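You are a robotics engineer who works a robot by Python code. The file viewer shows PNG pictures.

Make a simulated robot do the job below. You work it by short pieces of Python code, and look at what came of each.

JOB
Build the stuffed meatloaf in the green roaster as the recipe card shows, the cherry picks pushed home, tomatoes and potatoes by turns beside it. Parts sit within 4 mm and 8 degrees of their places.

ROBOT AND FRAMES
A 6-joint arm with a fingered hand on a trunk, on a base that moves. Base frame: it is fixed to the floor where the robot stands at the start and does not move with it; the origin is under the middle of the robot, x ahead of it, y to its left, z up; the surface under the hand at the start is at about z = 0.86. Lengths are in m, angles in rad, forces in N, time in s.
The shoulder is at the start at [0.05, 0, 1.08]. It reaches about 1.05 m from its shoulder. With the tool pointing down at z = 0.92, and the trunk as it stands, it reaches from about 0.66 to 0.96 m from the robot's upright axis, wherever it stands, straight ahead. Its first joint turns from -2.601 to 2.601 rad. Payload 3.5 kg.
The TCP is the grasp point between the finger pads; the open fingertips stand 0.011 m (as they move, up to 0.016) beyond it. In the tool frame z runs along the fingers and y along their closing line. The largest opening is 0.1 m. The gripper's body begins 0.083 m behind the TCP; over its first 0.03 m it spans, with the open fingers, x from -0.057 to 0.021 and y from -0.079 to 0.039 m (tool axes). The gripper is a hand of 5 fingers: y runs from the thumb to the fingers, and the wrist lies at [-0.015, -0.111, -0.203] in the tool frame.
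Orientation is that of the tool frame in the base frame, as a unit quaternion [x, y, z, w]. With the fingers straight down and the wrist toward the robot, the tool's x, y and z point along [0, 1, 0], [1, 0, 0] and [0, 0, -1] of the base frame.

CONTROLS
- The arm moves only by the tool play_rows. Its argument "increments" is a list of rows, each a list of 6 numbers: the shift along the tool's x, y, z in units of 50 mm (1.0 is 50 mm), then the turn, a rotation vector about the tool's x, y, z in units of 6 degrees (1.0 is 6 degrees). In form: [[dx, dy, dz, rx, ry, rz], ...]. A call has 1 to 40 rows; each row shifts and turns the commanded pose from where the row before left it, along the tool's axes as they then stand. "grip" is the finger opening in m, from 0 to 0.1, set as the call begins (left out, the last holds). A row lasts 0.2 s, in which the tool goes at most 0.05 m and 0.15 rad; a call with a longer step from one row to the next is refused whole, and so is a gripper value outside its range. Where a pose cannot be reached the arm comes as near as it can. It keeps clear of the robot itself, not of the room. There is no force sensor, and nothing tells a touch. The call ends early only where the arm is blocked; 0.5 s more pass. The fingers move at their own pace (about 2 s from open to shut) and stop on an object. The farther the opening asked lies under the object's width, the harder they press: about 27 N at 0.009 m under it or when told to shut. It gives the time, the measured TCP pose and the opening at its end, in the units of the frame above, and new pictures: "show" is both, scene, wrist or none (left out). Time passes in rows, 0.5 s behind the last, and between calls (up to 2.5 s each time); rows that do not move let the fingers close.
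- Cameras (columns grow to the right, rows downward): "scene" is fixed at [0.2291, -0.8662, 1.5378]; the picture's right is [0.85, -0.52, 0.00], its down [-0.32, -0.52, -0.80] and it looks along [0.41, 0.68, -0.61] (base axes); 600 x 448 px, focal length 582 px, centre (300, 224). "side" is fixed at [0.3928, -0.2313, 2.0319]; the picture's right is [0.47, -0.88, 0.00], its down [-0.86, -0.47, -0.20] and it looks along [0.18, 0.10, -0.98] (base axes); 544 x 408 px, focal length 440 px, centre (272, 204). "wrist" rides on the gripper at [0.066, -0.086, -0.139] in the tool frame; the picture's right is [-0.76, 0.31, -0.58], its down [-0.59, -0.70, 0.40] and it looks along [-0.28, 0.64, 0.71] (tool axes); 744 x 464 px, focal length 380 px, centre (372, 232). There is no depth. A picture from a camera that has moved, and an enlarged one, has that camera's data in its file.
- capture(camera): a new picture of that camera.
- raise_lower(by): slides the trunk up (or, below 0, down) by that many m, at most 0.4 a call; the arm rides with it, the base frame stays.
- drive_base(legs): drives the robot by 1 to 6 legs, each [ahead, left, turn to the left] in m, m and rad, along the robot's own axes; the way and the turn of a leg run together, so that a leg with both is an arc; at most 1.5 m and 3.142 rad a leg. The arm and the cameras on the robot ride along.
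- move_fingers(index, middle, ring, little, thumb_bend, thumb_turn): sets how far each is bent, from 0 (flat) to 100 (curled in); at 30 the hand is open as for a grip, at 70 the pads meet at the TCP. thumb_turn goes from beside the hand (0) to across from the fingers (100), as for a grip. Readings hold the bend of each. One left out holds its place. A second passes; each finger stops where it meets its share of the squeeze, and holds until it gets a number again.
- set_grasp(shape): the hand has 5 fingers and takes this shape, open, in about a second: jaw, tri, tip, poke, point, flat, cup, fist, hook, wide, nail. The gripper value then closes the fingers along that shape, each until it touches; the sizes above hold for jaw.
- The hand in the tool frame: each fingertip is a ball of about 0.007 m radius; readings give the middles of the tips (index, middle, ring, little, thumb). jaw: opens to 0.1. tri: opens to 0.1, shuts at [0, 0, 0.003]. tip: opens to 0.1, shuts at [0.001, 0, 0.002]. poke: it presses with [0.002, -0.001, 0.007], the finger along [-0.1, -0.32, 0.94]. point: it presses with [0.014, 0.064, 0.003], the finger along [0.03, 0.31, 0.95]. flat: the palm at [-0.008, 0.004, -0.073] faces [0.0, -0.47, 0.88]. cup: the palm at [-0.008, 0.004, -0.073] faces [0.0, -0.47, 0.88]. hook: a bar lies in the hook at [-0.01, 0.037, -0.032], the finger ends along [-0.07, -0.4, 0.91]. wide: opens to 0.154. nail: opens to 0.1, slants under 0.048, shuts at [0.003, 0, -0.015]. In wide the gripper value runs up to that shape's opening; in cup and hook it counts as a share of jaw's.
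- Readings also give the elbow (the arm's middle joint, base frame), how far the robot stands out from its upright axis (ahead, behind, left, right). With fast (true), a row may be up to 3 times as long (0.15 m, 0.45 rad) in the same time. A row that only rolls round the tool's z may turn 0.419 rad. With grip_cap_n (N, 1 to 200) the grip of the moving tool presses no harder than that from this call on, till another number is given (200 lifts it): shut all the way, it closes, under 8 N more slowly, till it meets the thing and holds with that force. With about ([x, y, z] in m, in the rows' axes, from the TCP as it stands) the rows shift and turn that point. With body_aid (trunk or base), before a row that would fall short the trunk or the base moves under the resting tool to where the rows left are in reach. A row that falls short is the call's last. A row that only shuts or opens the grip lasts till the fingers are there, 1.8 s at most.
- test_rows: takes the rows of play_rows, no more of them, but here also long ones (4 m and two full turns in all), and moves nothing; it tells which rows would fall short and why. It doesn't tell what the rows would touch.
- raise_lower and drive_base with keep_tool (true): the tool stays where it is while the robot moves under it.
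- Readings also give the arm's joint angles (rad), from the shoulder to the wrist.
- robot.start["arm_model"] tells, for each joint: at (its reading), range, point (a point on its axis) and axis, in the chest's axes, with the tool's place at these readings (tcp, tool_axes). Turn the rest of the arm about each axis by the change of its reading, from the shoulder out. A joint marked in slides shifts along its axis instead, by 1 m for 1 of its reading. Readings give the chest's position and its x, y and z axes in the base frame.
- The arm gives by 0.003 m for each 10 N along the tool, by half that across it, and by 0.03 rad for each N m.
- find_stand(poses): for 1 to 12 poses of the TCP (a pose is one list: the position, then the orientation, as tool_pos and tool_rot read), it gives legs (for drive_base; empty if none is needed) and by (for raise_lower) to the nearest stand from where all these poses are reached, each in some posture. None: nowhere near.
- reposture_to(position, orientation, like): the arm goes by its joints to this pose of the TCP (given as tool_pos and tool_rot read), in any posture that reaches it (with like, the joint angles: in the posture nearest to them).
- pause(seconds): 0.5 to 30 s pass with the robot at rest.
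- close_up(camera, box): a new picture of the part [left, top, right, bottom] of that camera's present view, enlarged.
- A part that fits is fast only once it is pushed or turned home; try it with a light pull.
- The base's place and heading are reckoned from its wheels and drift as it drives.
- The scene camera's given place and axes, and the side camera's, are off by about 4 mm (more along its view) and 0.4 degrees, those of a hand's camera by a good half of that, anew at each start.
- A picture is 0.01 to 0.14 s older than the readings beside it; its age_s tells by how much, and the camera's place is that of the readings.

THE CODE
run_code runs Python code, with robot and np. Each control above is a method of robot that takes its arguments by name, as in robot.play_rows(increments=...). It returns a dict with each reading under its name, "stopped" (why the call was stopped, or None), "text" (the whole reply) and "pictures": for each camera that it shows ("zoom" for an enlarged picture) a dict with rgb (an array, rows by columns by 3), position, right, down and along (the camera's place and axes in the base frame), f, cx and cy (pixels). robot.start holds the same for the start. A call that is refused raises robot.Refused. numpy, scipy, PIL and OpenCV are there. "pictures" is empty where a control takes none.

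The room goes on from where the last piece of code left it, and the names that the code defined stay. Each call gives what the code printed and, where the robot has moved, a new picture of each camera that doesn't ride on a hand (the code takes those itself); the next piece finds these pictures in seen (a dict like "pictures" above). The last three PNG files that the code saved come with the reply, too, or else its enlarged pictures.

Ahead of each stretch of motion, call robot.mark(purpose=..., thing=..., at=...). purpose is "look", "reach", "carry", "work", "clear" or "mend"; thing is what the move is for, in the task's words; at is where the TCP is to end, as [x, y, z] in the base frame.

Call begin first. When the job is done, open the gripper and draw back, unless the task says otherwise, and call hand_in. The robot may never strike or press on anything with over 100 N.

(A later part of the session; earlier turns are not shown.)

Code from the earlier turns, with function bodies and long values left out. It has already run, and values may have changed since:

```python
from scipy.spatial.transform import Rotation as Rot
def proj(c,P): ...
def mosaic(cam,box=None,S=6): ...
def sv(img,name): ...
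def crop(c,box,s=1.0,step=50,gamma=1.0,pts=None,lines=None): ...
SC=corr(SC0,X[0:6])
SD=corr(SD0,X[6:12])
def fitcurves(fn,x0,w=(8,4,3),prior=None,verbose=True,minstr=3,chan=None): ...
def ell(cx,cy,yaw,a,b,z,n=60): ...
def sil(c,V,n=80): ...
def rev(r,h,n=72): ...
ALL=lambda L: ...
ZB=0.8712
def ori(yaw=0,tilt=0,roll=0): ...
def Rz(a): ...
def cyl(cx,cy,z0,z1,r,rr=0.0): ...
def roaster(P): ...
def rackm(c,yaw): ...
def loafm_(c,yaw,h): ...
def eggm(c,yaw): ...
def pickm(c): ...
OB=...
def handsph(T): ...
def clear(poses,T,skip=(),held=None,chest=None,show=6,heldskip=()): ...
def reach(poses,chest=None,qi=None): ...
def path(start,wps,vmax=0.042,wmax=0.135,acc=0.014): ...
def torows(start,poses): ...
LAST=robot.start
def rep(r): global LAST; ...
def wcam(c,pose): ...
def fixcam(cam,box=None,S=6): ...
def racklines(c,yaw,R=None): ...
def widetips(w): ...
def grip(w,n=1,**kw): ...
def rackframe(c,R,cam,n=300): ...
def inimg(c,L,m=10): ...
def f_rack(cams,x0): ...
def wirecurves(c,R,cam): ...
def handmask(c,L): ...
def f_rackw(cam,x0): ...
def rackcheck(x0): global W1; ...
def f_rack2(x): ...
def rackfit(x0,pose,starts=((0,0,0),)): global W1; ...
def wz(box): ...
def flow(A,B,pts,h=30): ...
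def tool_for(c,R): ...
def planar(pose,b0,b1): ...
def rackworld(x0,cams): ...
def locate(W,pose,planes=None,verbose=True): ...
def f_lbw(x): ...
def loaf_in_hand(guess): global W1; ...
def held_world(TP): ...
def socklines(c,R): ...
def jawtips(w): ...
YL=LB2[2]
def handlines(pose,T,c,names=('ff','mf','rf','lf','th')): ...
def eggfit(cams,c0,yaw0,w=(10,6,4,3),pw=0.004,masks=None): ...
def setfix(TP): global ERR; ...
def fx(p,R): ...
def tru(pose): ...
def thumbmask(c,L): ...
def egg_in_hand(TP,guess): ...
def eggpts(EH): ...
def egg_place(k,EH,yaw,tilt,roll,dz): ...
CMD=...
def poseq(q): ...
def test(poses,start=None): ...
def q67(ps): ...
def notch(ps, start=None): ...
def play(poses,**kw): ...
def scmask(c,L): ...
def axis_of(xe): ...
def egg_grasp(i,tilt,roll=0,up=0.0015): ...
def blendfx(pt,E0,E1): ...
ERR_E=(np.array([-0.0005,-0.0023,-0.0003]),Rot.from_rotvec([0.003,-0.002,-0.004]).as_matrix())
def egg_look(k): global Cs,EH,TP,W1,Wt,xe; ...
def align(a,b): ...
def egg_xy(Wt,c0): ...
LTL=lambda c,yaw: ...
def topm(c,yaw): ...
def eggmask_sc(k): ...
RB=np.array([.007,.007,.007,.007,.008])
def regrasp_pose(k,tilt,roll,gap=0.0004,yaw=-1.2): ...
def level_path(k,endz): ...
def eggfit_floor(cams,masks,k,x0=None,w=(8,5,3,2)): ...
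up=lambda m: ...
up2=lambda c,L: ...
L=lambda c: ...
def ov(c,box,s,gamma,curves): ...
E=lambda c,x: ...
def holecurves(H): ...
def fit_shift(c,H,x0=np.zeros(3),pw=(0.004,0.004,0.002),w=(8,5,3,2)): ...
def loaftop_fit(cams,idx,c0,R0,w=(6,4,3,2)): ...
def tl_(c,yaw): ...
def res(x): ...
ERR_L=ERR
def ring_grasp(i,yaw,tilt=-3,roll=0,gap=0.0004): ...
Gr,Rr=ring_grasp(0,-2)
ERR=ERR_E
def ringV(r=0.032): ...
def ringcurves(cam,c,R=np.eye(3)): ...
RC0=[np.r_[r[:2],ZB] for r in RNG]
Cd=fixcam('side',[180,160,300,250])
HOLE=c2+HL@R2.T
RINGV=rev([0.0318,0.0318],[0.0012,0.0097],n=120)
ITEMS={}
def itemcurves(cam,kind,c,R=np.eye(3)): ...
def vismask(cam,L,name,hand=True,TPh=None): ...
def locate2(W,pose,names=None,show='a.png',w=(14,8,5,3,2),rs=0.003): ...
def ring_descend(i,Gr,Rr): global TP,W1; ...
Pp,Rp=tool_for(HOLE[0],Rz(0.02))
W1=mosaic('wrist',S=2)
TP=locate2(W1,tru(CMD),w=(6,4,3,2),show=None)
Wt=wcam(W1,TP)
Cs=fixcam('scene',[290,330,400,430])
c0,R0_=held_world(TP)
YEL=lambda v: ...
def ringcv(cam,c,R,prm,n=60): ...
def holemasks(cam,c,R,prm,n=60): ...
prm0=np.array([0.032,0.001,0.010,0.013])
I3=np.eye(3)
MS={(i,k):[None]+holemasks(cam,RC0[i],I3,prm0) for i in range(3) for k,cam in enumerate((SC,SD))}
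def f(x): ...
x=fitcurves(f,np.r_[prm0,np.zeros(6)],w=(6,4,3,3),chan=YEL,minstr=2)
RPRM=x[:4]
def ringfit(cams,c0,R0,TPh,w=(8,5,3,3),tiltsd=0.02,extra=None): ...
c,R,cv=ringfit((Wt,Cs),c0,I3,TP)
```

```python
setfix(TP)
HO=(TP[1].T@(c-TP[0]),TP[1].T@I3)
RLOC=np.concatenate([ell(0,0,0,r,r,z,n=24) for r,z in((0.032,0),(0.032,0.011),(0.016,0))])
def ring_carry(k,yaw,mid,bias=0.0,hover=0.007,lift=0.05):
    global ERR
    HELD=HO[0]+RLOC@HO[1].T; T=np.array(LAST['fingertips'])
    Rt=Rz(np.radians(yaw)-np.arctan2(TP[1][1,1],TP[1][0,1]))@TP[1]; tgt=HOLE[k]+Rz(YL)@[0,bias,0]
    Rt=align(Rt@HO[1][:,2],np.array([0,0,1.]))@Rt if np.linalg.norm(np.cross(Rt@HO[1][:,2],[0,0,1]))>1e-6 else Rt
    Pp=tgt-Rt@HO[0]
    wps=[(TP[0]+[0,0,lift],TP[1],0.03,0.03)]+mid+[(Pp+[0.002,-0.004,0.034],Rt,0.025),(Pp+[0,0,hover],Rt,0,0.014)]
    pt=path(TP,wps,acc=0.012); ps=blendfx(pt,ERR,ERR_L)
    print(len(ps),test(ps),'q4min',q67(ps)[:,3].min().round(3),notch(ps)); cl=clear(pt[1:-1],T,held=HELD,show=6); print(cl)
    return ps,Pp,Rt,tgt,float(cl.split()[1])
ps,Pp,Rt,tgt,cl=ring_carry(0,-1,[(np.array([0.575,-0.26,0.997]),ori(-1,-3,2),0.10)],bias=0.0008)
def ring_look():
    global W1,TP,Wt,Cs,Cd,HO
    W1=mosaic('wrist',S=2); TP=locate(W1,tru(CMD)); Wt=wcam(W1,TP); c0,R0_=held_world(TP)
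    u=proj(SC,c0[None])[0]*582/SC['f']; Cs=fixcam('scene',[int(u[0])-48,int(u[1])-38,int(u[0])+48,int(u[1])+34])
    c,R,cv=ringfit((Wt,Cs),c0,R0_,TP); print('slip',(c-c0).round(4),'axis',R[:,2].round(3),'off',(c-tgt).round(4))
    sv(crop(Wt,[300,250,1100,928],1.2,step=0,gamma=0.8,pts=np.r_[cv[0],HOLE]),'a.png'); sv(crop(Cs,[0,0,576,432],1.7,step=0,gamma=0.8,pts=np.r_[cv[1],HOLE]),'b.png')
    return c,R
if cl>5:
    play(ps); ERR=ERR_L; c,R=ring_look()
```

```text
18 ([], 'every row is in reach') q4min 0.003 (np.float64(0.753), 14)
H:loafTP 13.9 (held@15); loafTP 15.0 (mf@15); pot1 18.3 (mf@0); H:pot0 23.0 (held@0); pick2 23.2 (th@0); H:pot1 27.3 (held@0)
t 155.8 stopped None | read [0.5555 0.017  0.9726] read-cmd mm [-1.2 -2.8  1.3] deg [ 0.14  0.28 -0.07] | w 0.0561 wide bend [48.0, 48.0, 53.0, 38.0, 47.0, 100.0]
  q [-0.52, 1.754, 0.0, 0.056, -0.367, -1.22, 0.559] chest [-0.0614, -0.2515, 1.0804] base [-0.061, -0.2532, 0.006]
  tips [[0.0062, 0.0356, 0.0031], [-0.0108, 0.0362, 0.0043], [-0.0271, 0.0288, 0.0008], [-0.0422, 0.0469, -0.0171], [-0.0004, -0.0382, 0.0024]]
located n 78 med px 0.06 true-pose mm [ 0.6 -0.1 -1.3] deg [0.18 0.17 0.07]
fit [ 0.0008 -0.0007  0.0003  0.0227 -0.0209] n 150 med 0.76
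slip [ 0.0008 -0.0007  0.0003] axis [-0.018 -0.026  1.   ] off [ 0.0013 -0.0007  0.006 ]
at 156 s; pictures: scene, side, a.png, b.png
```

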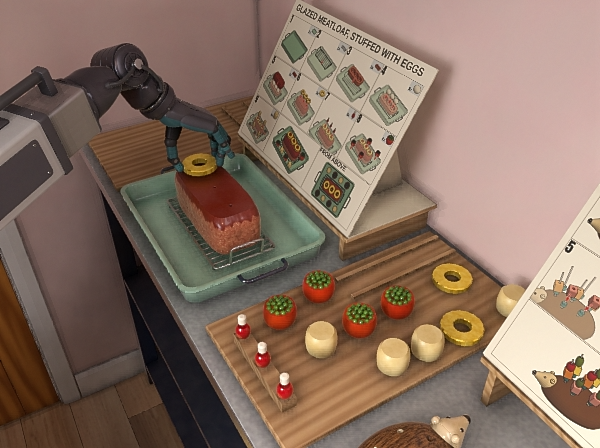

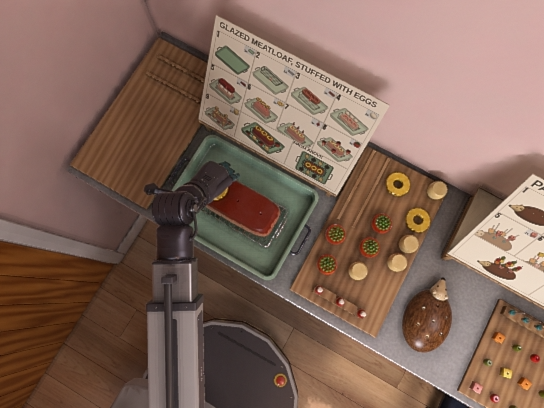

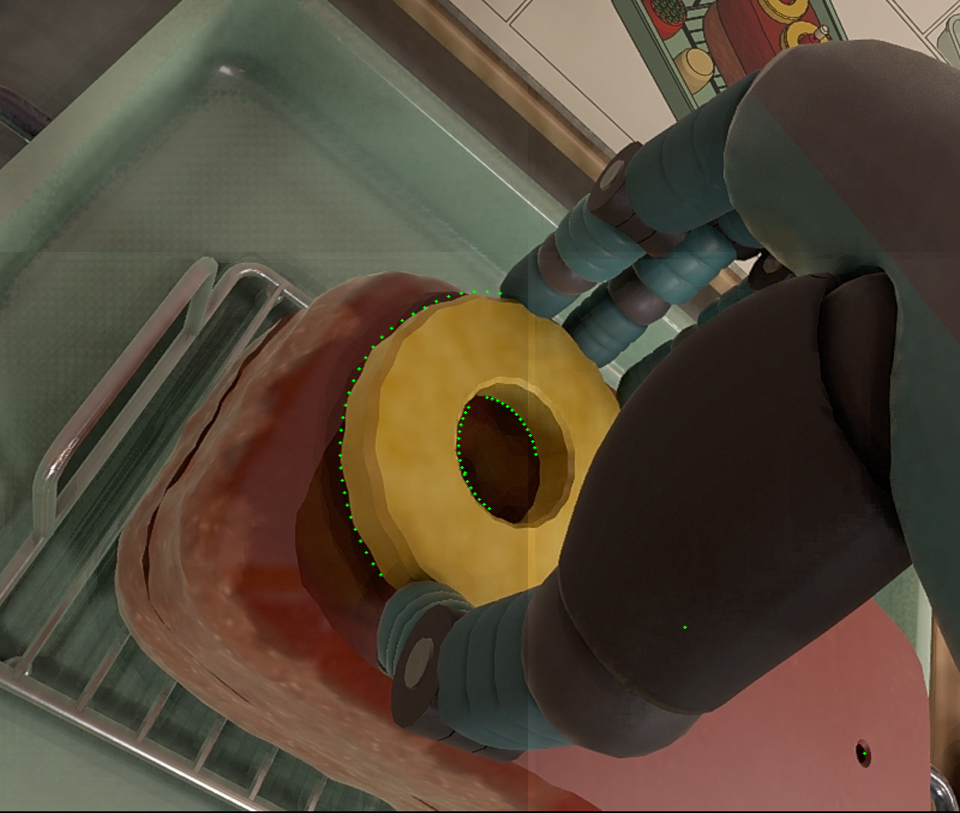

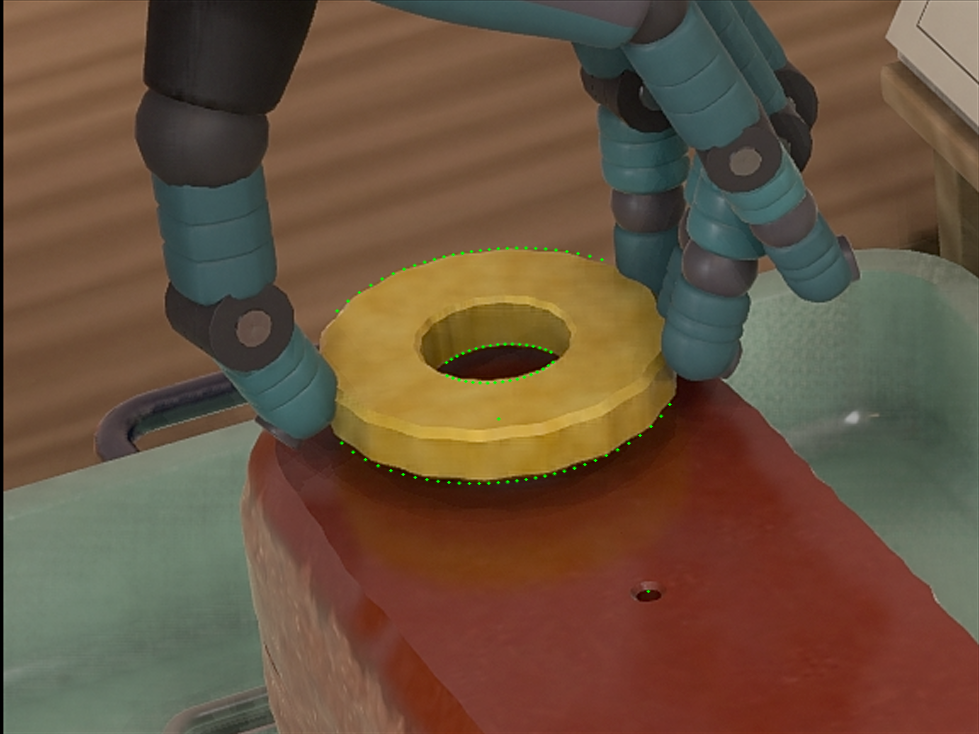

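```python
def ring_down(c,R):
    global HO
    setfix(TP); c0,R0_=held_world(TP); cm=(c+c0)/2
    Rm_=Rot.from_rotvec(Rot.from_matrix(R@R0_.T).as_rotvec()*0.4).as_matrix()@R0_
    HO=(TP[1].T@(cm-TP[0]),TP[1].T@Rm_)
    Rt=align(Rm_[:,2],np.array([0,0,1.]))@TP[1]; Pp=tgt-Rt@HO[0]
    play([fx(Pp+[0,0,0.003],Rt),fx(Pp+[0,0,0.0008],Rt),fx(Pp,Rt)])
ring_down(c,R); c,R=ring_look()
```

```text
t 156.6 stopped None | read [0.5552 0.0166 0.9682] read-cmd mm [-0.6 -3.7  2.8] deg [ 0.28  0.22 -0.08] | w 0.0555 wide bend [48.0, 48.0, 53.0, 38.0, 46.0, 100.0]
  q [-0.524, 1.745, 0.0, 0.056, -0.375, -1.22, 0.562] chest [-0.0613, -0.2515, 1.0804] base [-0.061, -0.2532, 0.006]
  tips [[0.0062, 0.0356, 0.0031], [-0.0108, 0.0362, 0.0043], [-0.0271, 0.0288, 0.0008], [-0.0422, 0.0469, -0.0171], [-0.0006, -0.0388, 0.0029]]
located n 75 med px 0.05 true-pose mm [-0.6 -0.5  1.5] deg [ 0.19 -0.06 -0.02]
fit [-0.0005 -0.0001 -0.      0.0236 -0.0281] n 153 med 0.71
slip [-0.0005 -0.0001 -0.    ] axis [-0.029 -0.027  0.999] off [-0.0011 -0.0005  0.0015]
at 157 s; pictures: scene, side, a.png, b.png
```

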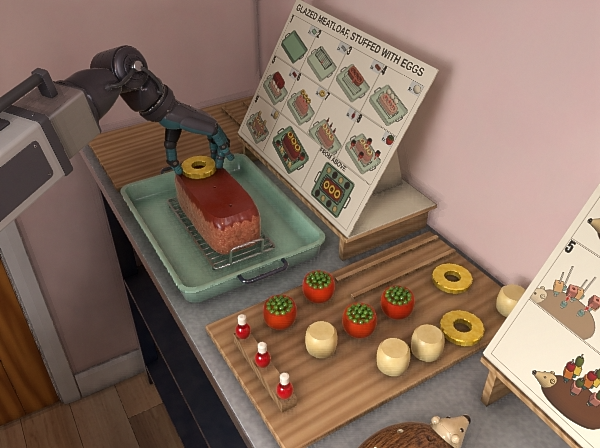

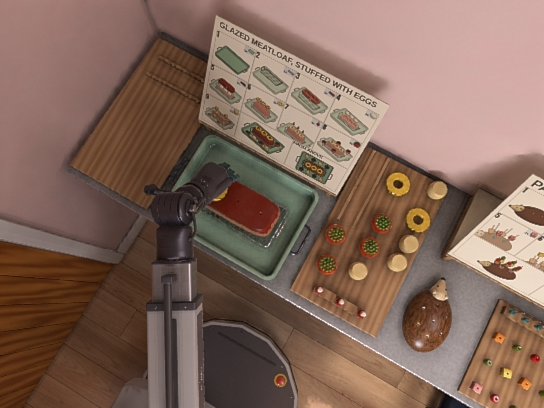

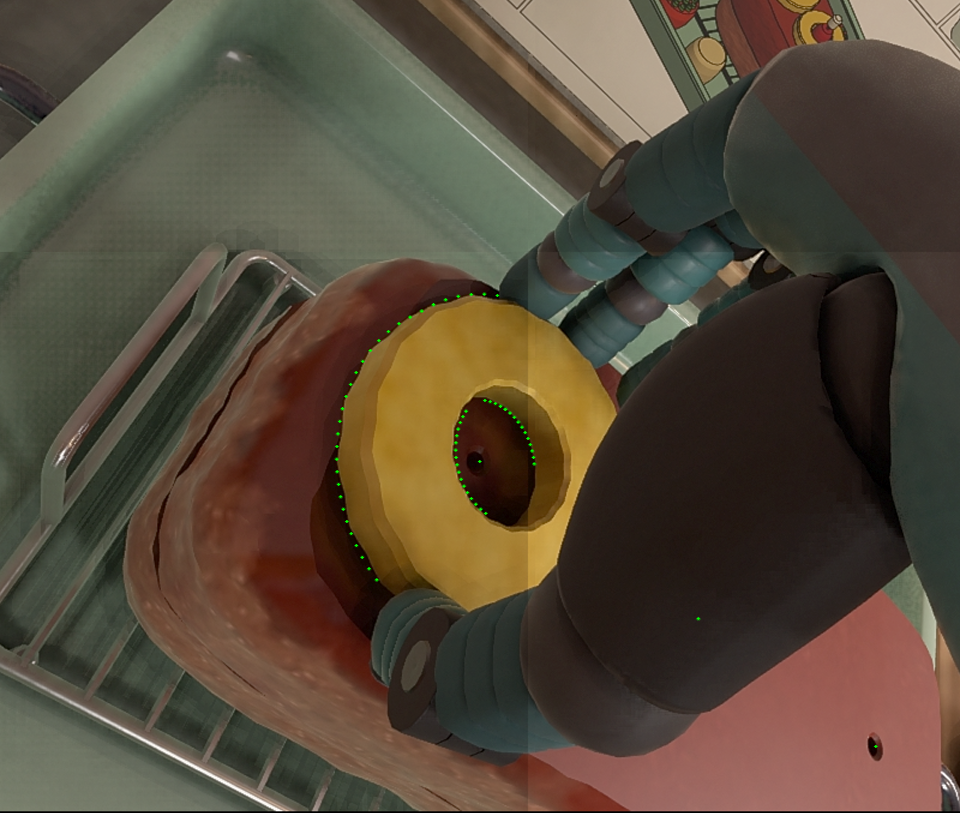

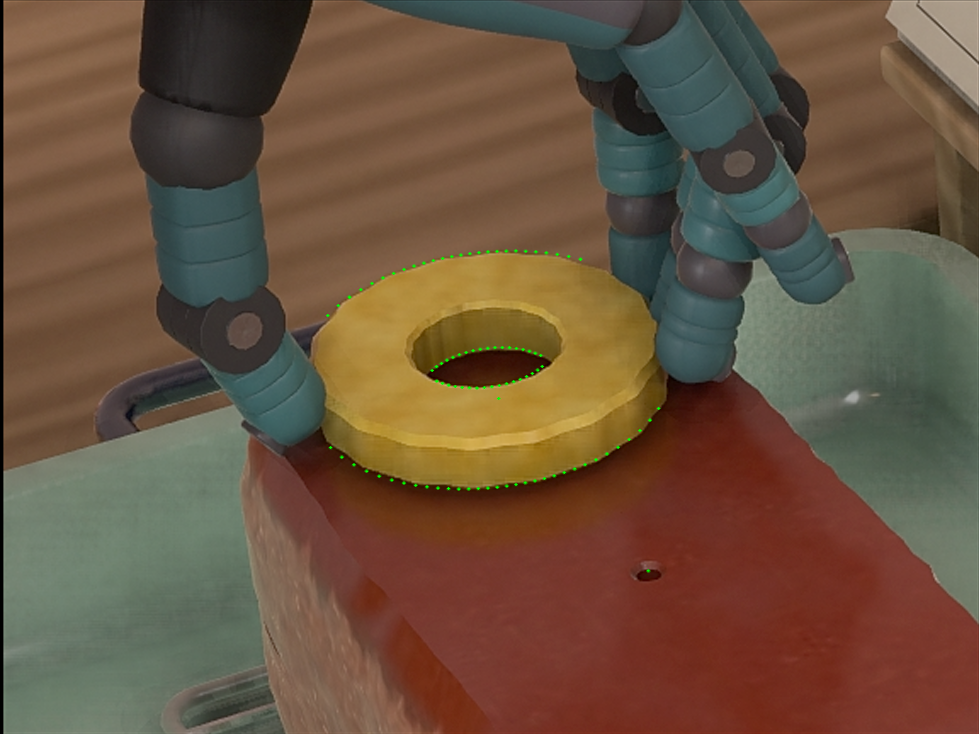

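```python
setfix(TP); ERR_L=ERR
play([fx(TP[0]+[0.0009,0.0003,-0.0014],TP[1])])
grip(0.075,1)
W1=mosaic('wrist',S=2); TP=locate(W1,tru(CMD)); setfix(TP); Wt=wcam(W1,TP); Cs=fixcam('scene',[150,130,250,205])
c,R,cv=ringfit((Wt,Cs),HOLE[0],I3,TP,tiltsd=0.002); print('ring0 off',(c-HOLE[0]).round(4)); RP=[c]
sv(crop(Cs,[0,0,600,450],1.7,step=0,gamma=0.8,pts=np.r_[cv[1],HOLE]),'b.png')
OB['ringP0']=cyl(c[0],c[1],0.9543,0.9653,0.032)
Gr,Rr=ring_grasp(1,-32); T75=jawtips(0.075)
wps=[(TP[0]+[0.002,-0.003,0.032],TP[1],0.02),(np.array([0.60,-0.27,0.995]),ori(-10,-3,1),0.10),(Gr+[-0.012,0.012,0.09],Rr,0.04),(Gr+[0,0,0.04],Rr,0)]
pt=path(TP,wps); ps=blendfx(pt,ERR,ERR_E); cl=clear(pt[1:],T75,show=6); print(cl,test(ps),q67(ps)[:,3].min())
if np.abs(c-HOLE[0])[:2].max()<0.002 and float(cl.split()[1])>7:
    robot.mark(purpose='reach',thing='pineapple ring (second)',at=[float(v) for v in Gr])
    play(ps); ERR=ERR_E
    W1=mosaic('wrist',S=2); TP=locate2(W1,tru(CMD)); print(TP[0]-Gr)
```

```text
t 157.3 stopped None | read [0.5551 0.0172 0.967 ] read-cmd mm [-1.6 -3.4  3. ] deg [ 0.28  0.22 -0.08] | w 0.0555 wide bend [48.0, 48.0, 53.0, 38.0, 46.0, 99.0]
  q [-0.524, 1.742, 0.0, 0.056, -0.374, -1.216, 0.562] chest [-0.0615, -0.2515, 1.0804] base [-0.061, -0.2532, 0.006]
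  tips [[0.0062, 0.0356, 0.0031], [-0.0108, 0.0362, 0.0043], [-0.0271, 0.0288, 0.0008], [-0.0422, 0.0469, -0.0171], [-0.0006, -0.0388, 0.0029]]
t 159.0 stopped None | read [0.5552 0.0176 0.9669] read-cmd mm [-1.5 -3.   2.9] deg [ 0.28  0.22 -0.08] | w 0.0755 wide bend [40.0, 40.0, 40.0, 35.0, 39.0, 99.0]
  q [-0.524, 1.742, 0.0, 0.056, -0.375, -1.216, 0.562] chest [-0.0614, -0.2515, 1.0804] base [-0.061, -0.2532, 0.006]
  tips [[0.0062, 0.0442, 0.0028], [-0.0105, 0.0439, 0.0036], [-0.0277, 0.0448, -0.0002], [-0.0428, 0.0502, -0.0185], [-0.0001, -0.0455, 0.0023]]
located n 74 med px 0.06 true-pose mm [ 0.   0.2 -0.4] deg [0.02 0.   0.01]
fit [-0.0002  0.0007 -0.0001  0.0184 -0.0048] n 179 med 0.75
ring0 off [-0.0002  0.0007 -0.0001]
ringP0 18.4 (th@0); pot2 19.1 (th@16); card2 21.6 (lf@16); pot3 26.1 (ff@16); loafTP 28.0 (th@0); tom3 29.7 (th@16) ([], 'every row is in reach') 0.028066391636534214
t 163.8 stopped None | read [ 0.7521 -0.4852  0.9227] read-cmd mm [-2.6 -5.  -0.2] deg [0.29 0.1  0.23] | w 0.0755 wide bend [40.0, 40.0, 40.0, 40.0, 39.0, 99.0]
  q [0.265, 1.639, 0.0, 0.211, -0.251, -1.04, 0.333] chest [-0.0603, -0.2529, 1.0798] base [-0.061, -0.2532, 0.006]
  tips [[0.0062, 0.0442, 0.0028], [-0.0105, 0.0439, 0.0036], [-0.0277, 0.0448, -0.0002], [-0.0433, 0.0457, -0.0148], [-0.0001, -0.0455, 0.0023]]
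fit [-0.0006 -0.0011 -0.0013 -0.0032  0.0014  0.0048] n 269 med 0.46
used ['pot3', 'ring1', 'ring2', 'tom3'] true-pose mm [-0.6 -1.1 -1.3] deg [-0.18  0.08  0.27]
[-0.00055007 -0.00106944  0.03870009]
at 164 s; pictures: scene, side, b.png, a.png
```

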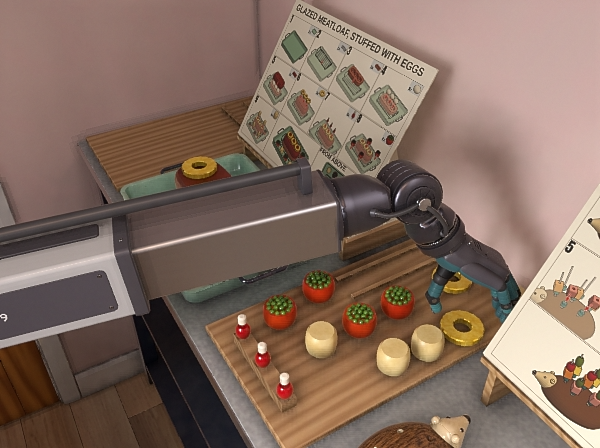

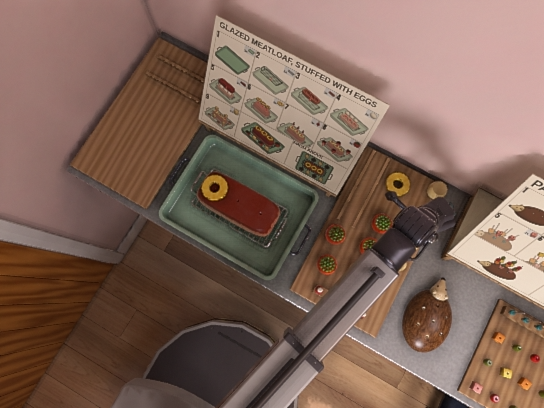

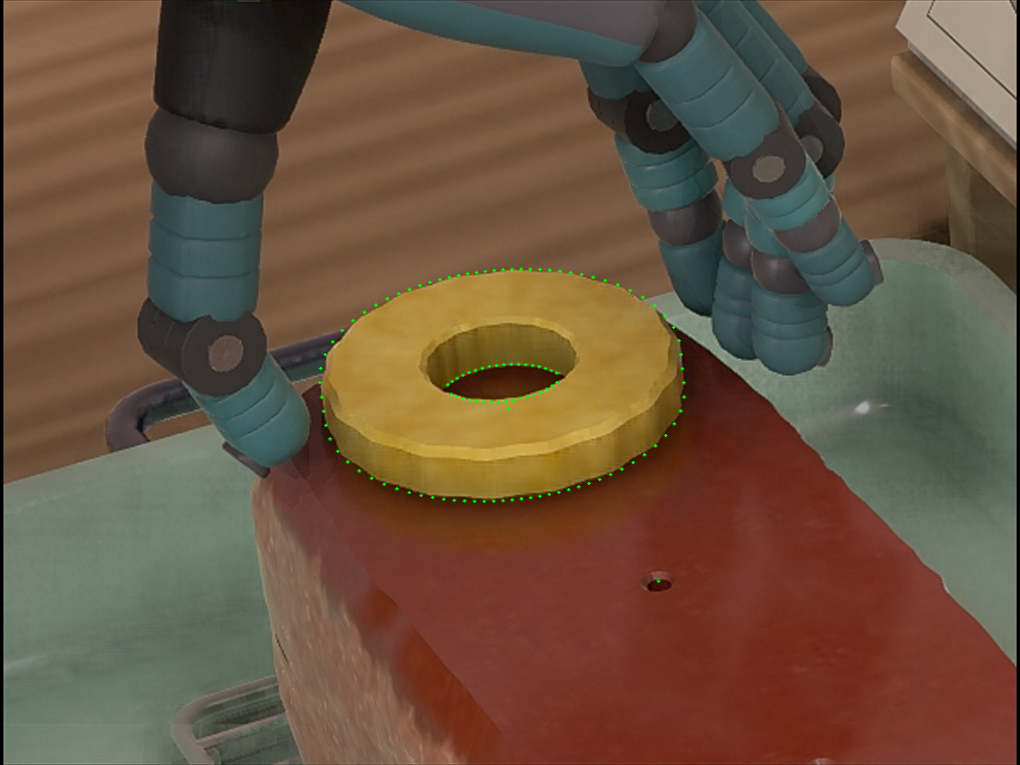

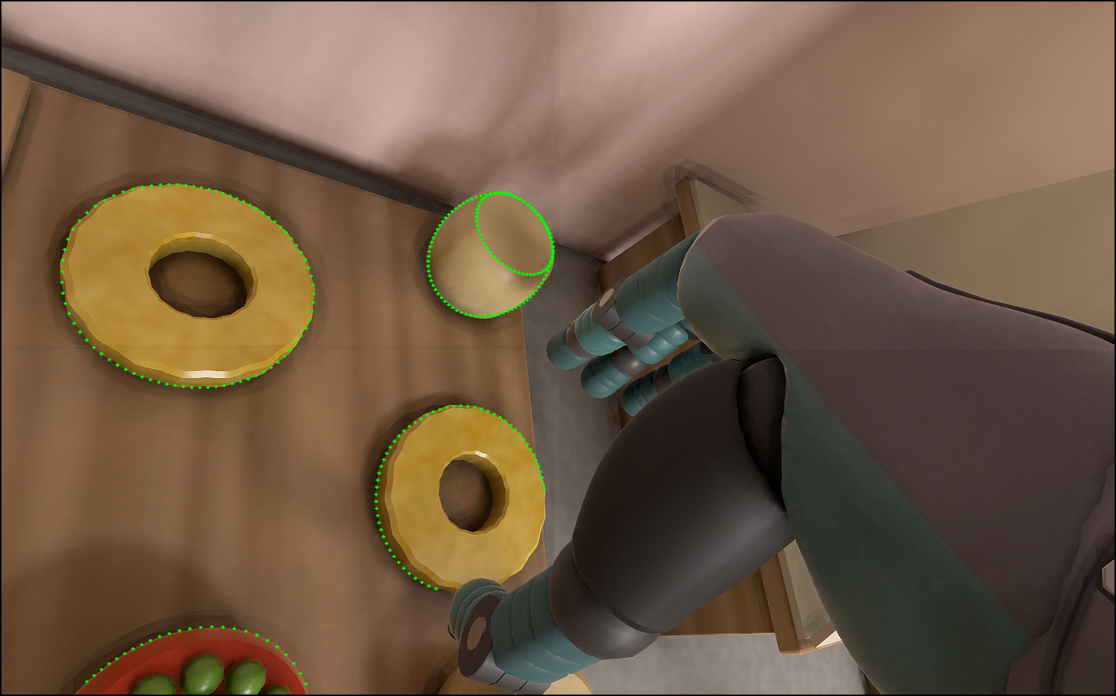

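```python
setfix(TP); ERR=(ERR[0]+[0,0,0.001],ERR[1]); TP=tru(CMD)
g=ring_descend(1,Gr,Rr)
def ring_pinch(i):
    global W1,Wt,Cs,HO
    grip(0.056,1,grip_cap_n=8); OB.pop('ring%d'%i,None); ITEMS.pop('ring%d'%i,None)
    W1=mosaic('wrist',S=2); Wt=wcam(W1,TP); u=proj(SC,RC0[i][None])[0]*582/SC['f']; Cs=fixcam('scene',[int(u[0])-48,int(u[1])-42,int(u[0])+48,int(u[1])+30])
    c,R,cv=ringfit((Wt,Cs),RC0[i],I3,TP,tiltsd=0.002); print('ring moved',(c-RC0[i]).round(4)); c[2]=ZB
    HO=(TP[1].T@(c-TP[0]),TP[1].T@I3); print('tips above',(TP[0]+np.array(LAST['fingertips'])@TP[1].T)[:,2]-ZB)
    sv(crop(Wt,[400,300,1100,928],1.3,step=0,gamma=0.8,pts=cv[0]),'a.png'); sv(crop(Cs,[0,0,576,432],1.7,step=0,gamma=0.8,pts=cv[1]),'b.png')
if abs(TP[0][2]-Gr[2])<0.001 and np.abs(TP[0]-Gr).max()<0.003: ring_pinch(1)
```

```text
t 164.9 stopped None | read [ 0.7546 -0.481   0.8838] read-cmd mm [-0.7 -1.9  0.6] deg [-0.1   0.06 -0.06] | w 0.0755 wide bend [40.0, 40.0, 40.0, 40.0, 39.0, 99.0]
  q [0.258, 1.581, 0.0, 0.209, -0.269, -0.988, 0.368] chest [-0.0603, -0.2529, 1.0798] base [-0.061, -0.2532, 0.006]
  tips [[0.0062, 0.0442, 0.0028], [-0.0105, 0.0439, 0.0036], [-0.0277, 0.0448, -0.0002], [-0.0433, 0.0457, -0.0148], [-0.0001, -0.0455, 0.0023]]
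fit [-0.0004  0.0024 -0.0004 -0.0001  0.0039 -0.0038] n 261 med 0.45
used ['pot2', 'pot3', 'ring1', 'ring2', 'tom3'] true-pose mm [-0.4  2.4 -0.4] deg [-0.    0.23 -0.22]
off [-0.0004  0.0024 -0.0004] tip gaps [0.0007 0.0008 0.0055 0.0209 0.0008]
t 166.6 stopped None | read [ 0.7533 -0.4797  0.8845] read-cmd mm [-2.  -0.6  1.3] deg [-0.1   0.06 -0.06] | w 0.0546 wide bend [48.0, 47.0, 53.0, 53.0, 49.0, 100.0]
  q [0.258, 1.583, 0.0, 0.209, -0.269, -0.99, 0.368] chest [-0.0604, -0.2529, 1.0798] base [-0.061, -0.2532, 0.006]
  tips [[0.0064, 0.0348, 0.0045], [-0.0109, 0.0357, 0.0037], [-0.0267, 0.03, 0.0003], [-0.0431, 0.0317, -0.0119], [-0.0003, -0.0356, 0.0031]]
fit [ 0.0006  0.0002 -0.0002  0.0003 -0.0008] n 139 med 0.51
ring moved [ 0.0006  0.0002 -0.0002]
tips above [0.00602288 0.00774198 0.01200114 0.0250582  0.00802062]
at 167 s; pictures: scene, side, a.png, b.png
```

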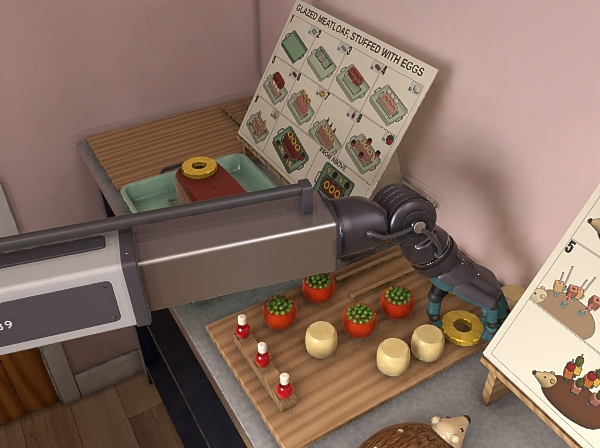

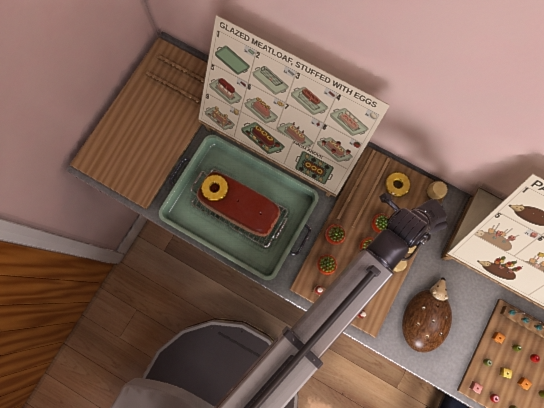

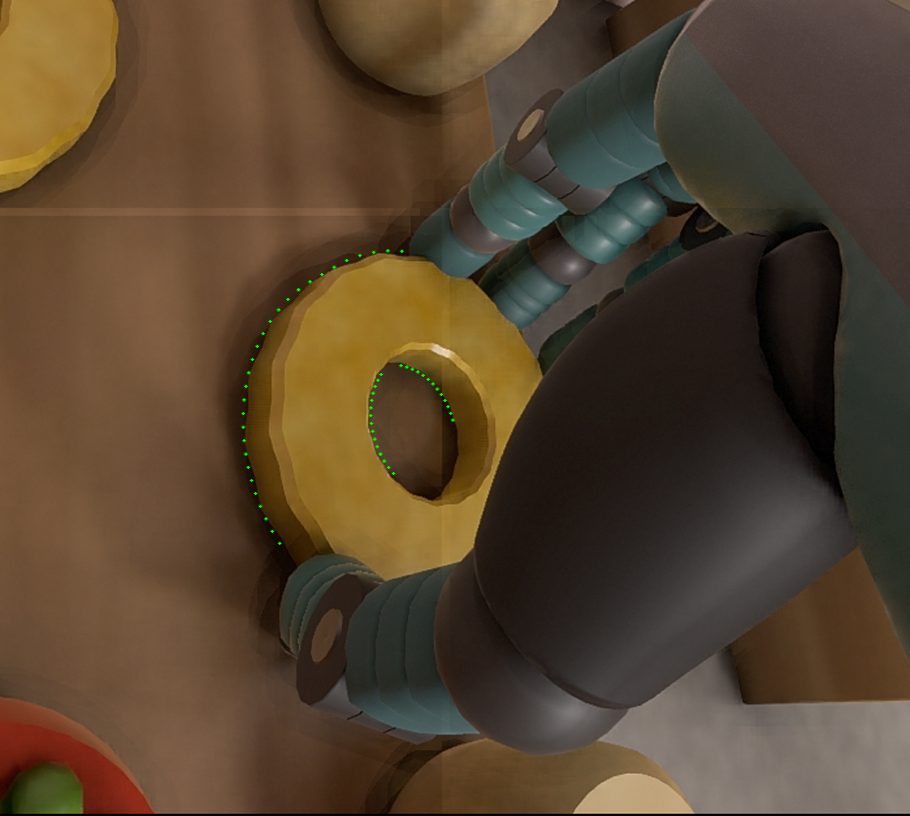

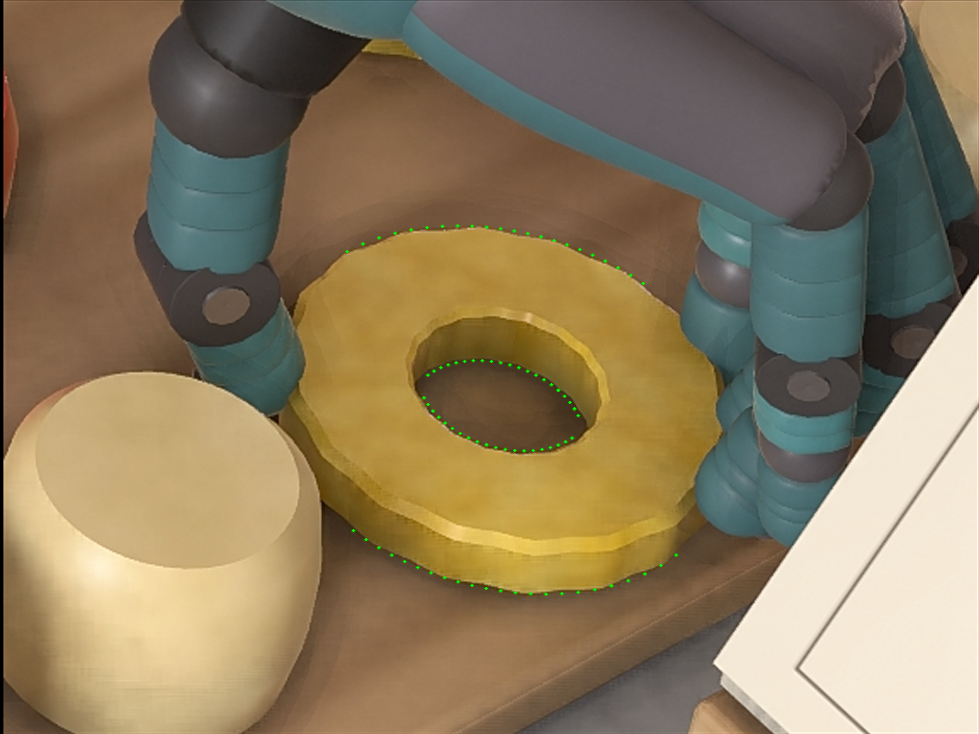

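```python
setfix(TP); print(HO[0])
Pp,Rp=tool_for(HOLE[1],Rz(0.5))
robot.mark(purpose='carry',thing='pineapple ring (second) onto the middle hole of the loaf top',at=[float(v) for v in Pp])
play([fx(TP[0]+[0,0,h],TP[1]) for h in(0.0002,0.003,0.009,0.013)],grip=0.051,grip_cap_n=8)
W1=mosaic('wrist',S=2); TP=locate2(W1,tru(CMD),w=(6,4,3,2),show=None); Wt=wcam(W1,TP); c0,R0_=held_world(TP)
u=proj(SC,c0[None])[0]*582/SC['f']; Cs=fixcam('scene',[int(u[0])-48,int(u[1])-42,int(u[0])+48,int(u[1])+30])
c,R,cv=ringfit((Wt,Cs),c0,R0_,TP); print('slip',c-c0,R[:,2])
sv(crop(Wt,[400,300,1100,928],1.3,step=0,gamma=0.8,pts=cv[0]),'a.png'); sv(crop(Cs,[0,0,576,432],1.7,step=0,gamma=0.8,pts=cv[1]),'b.png')
```

```text
[-0.00296429  0.00080723  0.011164  ]
t 167.8 stopped None | read [ 0.7532 -0.4807  0.8977] read-cmd mm [-2.1 -1.6  1.5] deg [-0.1   0.06 -0.06] | w 0.0536 wide bend [48.0, 47.0, 53.0, 53.0, 49.0, 100.0]
  q [0.258, 1.6, 0.0, 0.211, -0.265, -1.007, 0.363] chest [-0.0603, -0.2529, 1.0798] base [-0.061, -0.2532, 0.006]
  tips [[0.0064, 0.0348, 0.0045], [-0.0108, 0.0347, 0.0037], [-0.0267, 0.03, 0.0003], [-0.0431, 0.0317, -0.0119], [-0.0003, -0.0356, 0.0031]]
fit [ 0.0001 -0.0016 -0.0005  0.0033  0.0019 -0.0008] n 234 med 0.47
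used ['pot2', 'pot3', 'ring2', 'tom3'] true-pose mm [ 0.1 -1.6 -0.5] deg [ 0.19  0.11 -0.05]
fit [ 0.0008  0.0003  0.     -0.0197 -0.0085] n 151 med 0.51
slip [0.00078675 0.00029618 0.00004953] [-0.00378113  0.02224906  1.00217141]
at 168 s; pictures: scene, side, a.png, b.png
```

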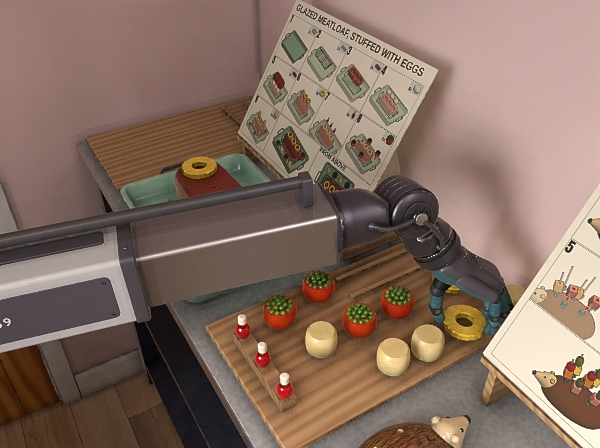

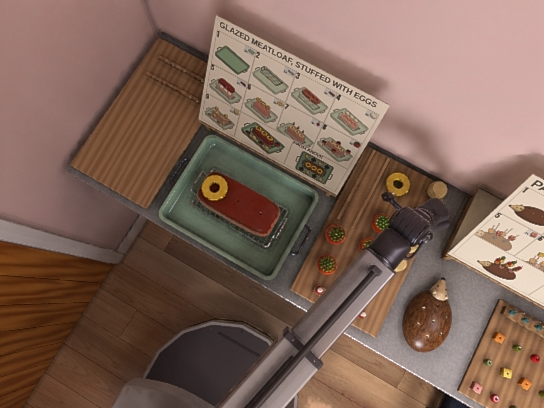

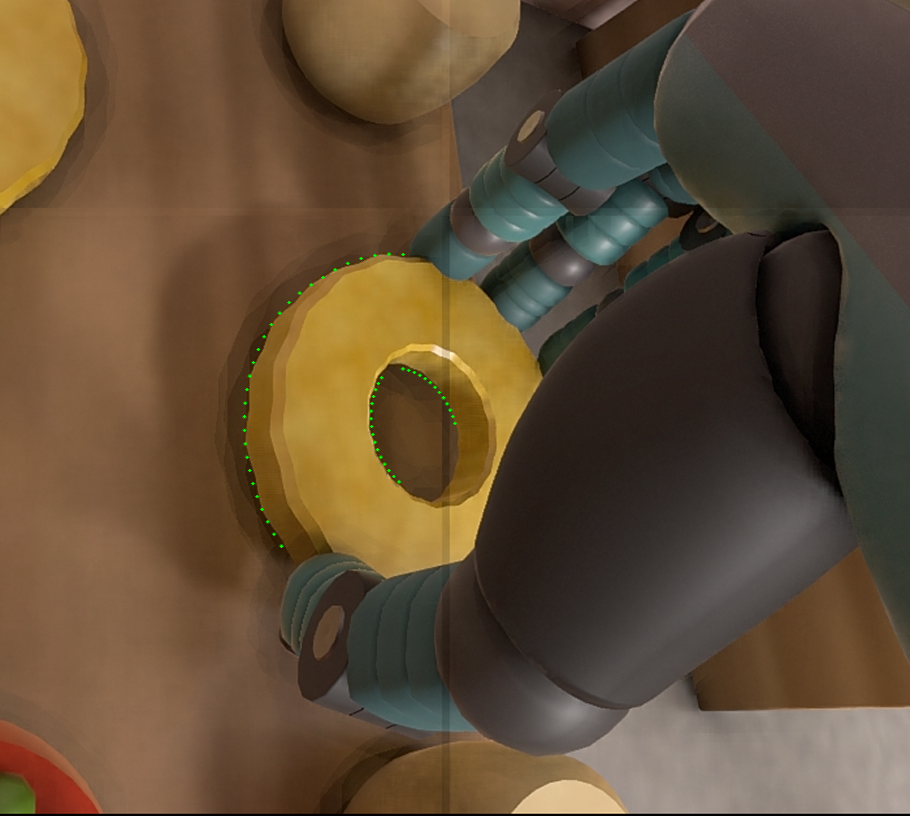

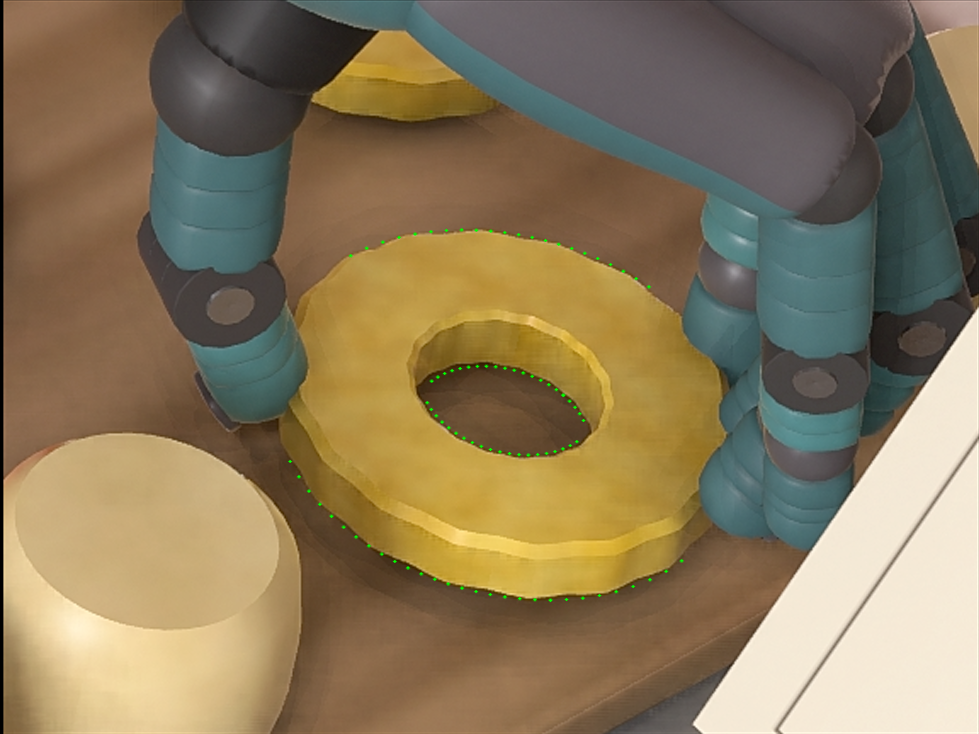

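```python
def on(R): return Rot.from_matrix(R).as_matrix()
print(np.linalg.det(CMD[1]),np.linalg.det(TP[1]),np.linalg.det(ERR[1]))
CMD=(CMD[0],on(CMD[1])); TP=(TP[0],on(TP[1]))
def setfix(TP):
    global ERR
    ERR=(TP[0]-CMD[0],on(TP[1]@CMD[1].T))
def fx(p,R): return (np.array(p)-ERR[0],on(ERR[1].T@R))
def tru(pose): return (pose[0]+ERR[0],on(ERR[1]@pose[1]))
ERR_L=(ERR_L[0],on(ERR_L[1]))
TP=locate2(W1,TP,w=(4,3,2),show=None); setfix(TP); HO=(HO[0],on(HO[1]))
ps,Pp,Rt,tgt,cl=ring_carry(1,-4,[(np.array([0.62,-0.28,0.997]),ori(-14,-3,1),0.10)],bias=0.0)
if cl>3:
    play(ps); ERR=ERR_L; c,R=ring_look()
```

```text
1.0026155430413324 1.0042709885904666 1.0016511269555157
fit [ 0.0004  0.0001  0.0007  0.0011 -0.0047  0.004 ] n 133 med 0.74
used ['pot2', 'pot3', 'ring2', 'tom3'] true-pose mm [0.4 0.1 0.7] deg [ 0.06 -0.27  0.23]
18 ([], 'every row is in reach') q4min 0.027 (np.float64(0.75), 14)
H:ringP0 4.5 (held@15); loafTP 12.7 (ff@15); H:loafTP 13.7 (held@15); H:pot2 19.6 (held@0); pot2 22.5 (th@0); card2 27.1 (lf@0)
t 172.4 stopped None | read [ 0.5522 -0.0481  0.9741] read-cmd mm [-2.4 -2.7  3.9] deg [-0.05 -0.19 -0.17] | w 0.0536 wide bend [48.0, 47.0, 53.0, 53.0, 49.0, 100.0]
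  q [-0.426, 1.765, 0.0, 0.028, -0.361, -1.218, 0.511] chest [-0.0612, -0.2523, 1.0798] base [-0.061, -0.2532, 0.006]
  tips [[0.0064, 0.0348, 0.0045], [-0.0115, 0.0356, 0.0039], [-0.0267, 0.03, 0.0003], [-0.0431, 0.0317, -0.0119], [-0.0003, -0.0356, 0.0031]]
located n 92 med px 0.04 true-pose mm [ 0.1 -0.3  0.5] deg [-0.32 -0.34 -0.1 ]
fit [ 0.0001 -0.0011 -0.001   0.0107 -0.0231] n 142 med 0.86
slip [ 0.0001 -0.0011 -0.001 ] axis [-0.029 -0.005  1.   ] off [ 0.0004 -0.0014  0.0065]
at 172 s; pictures: scene, side, a.png, b.png
```

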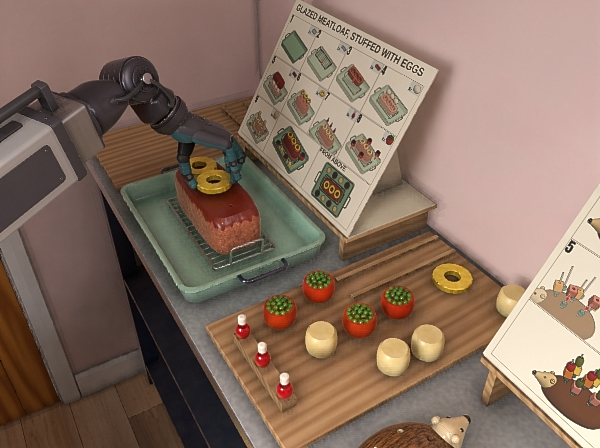

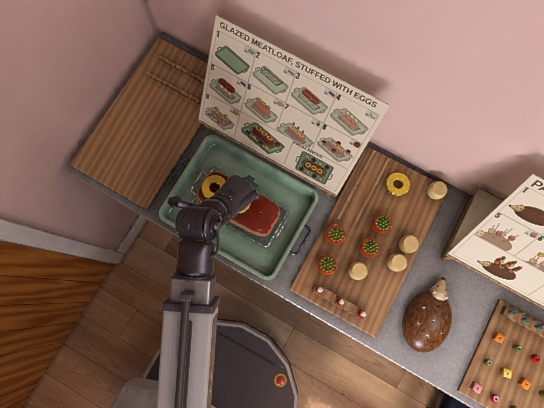

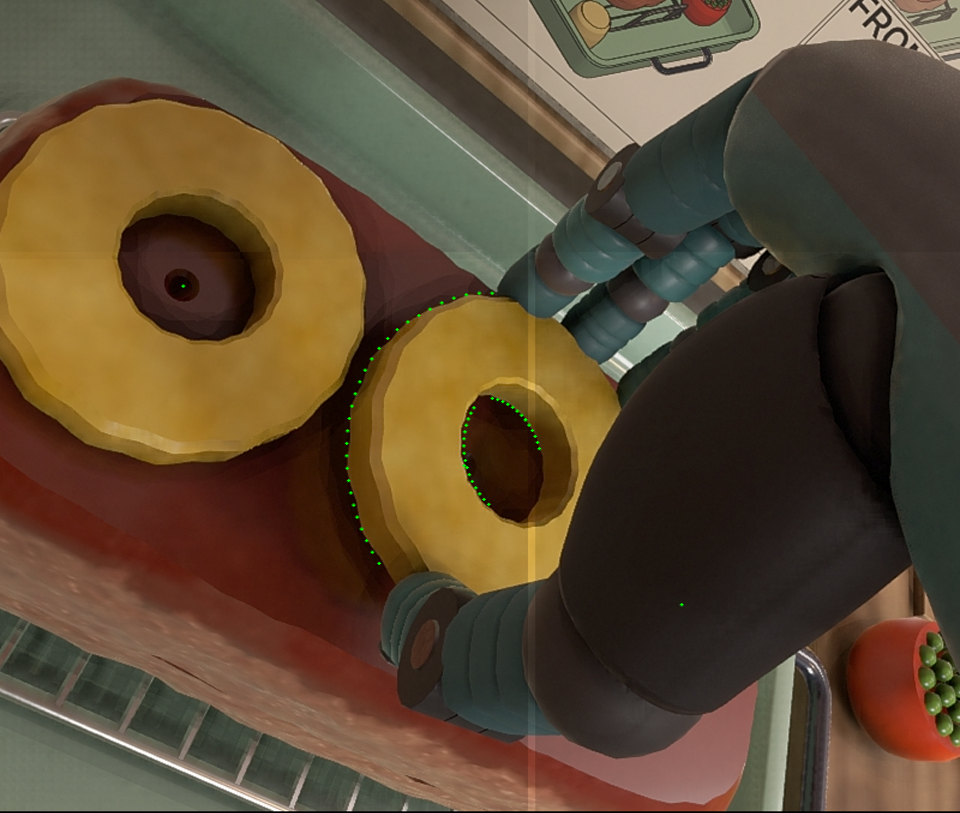

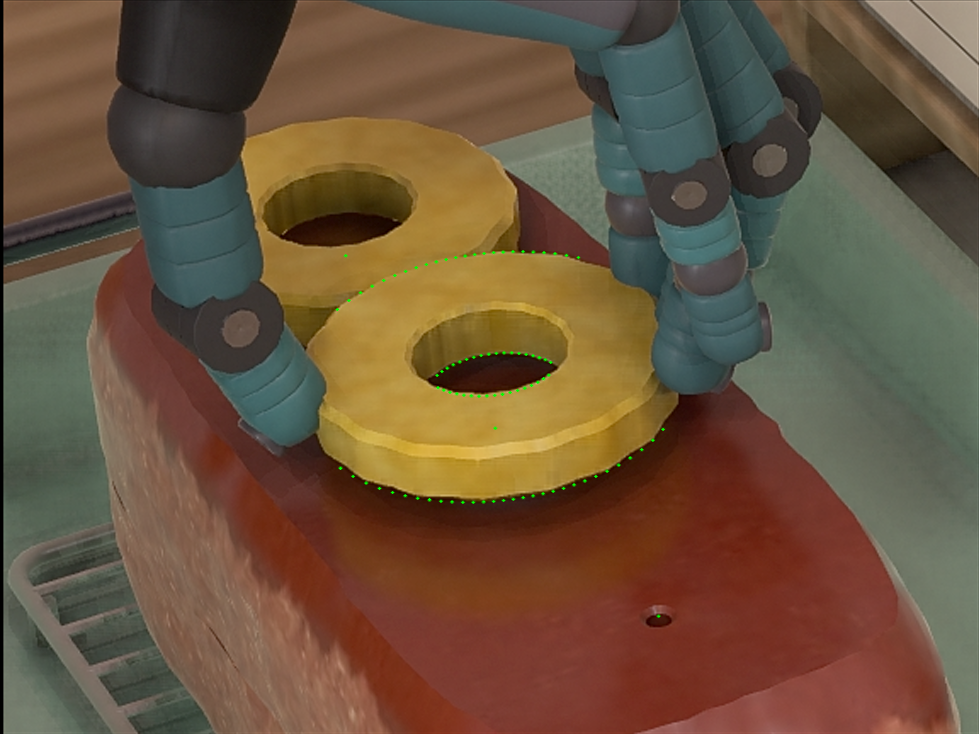

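```python
def ring_down(c,R,over=0.0006):
    global HO
    setfix(TP); c0,R0_=held_world(TP); cm=(c+c0)/2
    Rm_=on(Rot.from_rotvec(Rot.from_matrix(R@R0_.T).as_rotvec()*0.4).as_matrix()@R0_)
    HO=(TP[1].T@(cm-TP[0]),TP[1].T@Rm_)
    Rt=align(Rm_[:,2],np.array([0,0,1.]))@TP[1]; Pp=tgt-Rt@HO[0]
    play([fx(Pp+[0,0,0.003],Rt),fx(Pp+[0,0,0.0005],Rt),fx(Pp-[0,0,over],Rt)])
ring_down(c,R); c,R=ring_look()
```

```text
t 173.1 stopped None | read [ 0.5531 -0.0469  0.967 ] read-cmd mm [-1.4 -2.4  4.4] deg [ 0.31 -0.18 -0.2 ] | w 0.0536 wide bend [48.0, 47.0, 53.0, 53.0, 49.0, 100.0]
  q [-0.422, 1.752, 0.0, 0.03, -0.347, -1.216, 0.511] chest [-0.0612, -0.2523, 1.0798] base [-0.061, -0.2532, 0.006]
  tips [[0.0064, 0.0348, 0.0045], [-0.0115, 0.0356, 0.0039], [-0.0267, 0.03, 0.0003], [-0.0431, 0.0317, -0.0119], [-0.0003, -0.0356, 0.0031]]
located n 81 med px 0.05 true-pose mm [0.1 0.4 0.7] deg [ 0.35 -0.1  -0.01]
fit [ 0.     -0.0006 -0.0002  0.0018 -0.0117] n 140 med 0.76
slip [ 0.     -0.0006 -0.0002] axis [-0.013 -0.008  1.   ] off [ 0.0002 -0.0001 -0.0002]
at 173 s; pictures: scene, side, a.png, b.png
```

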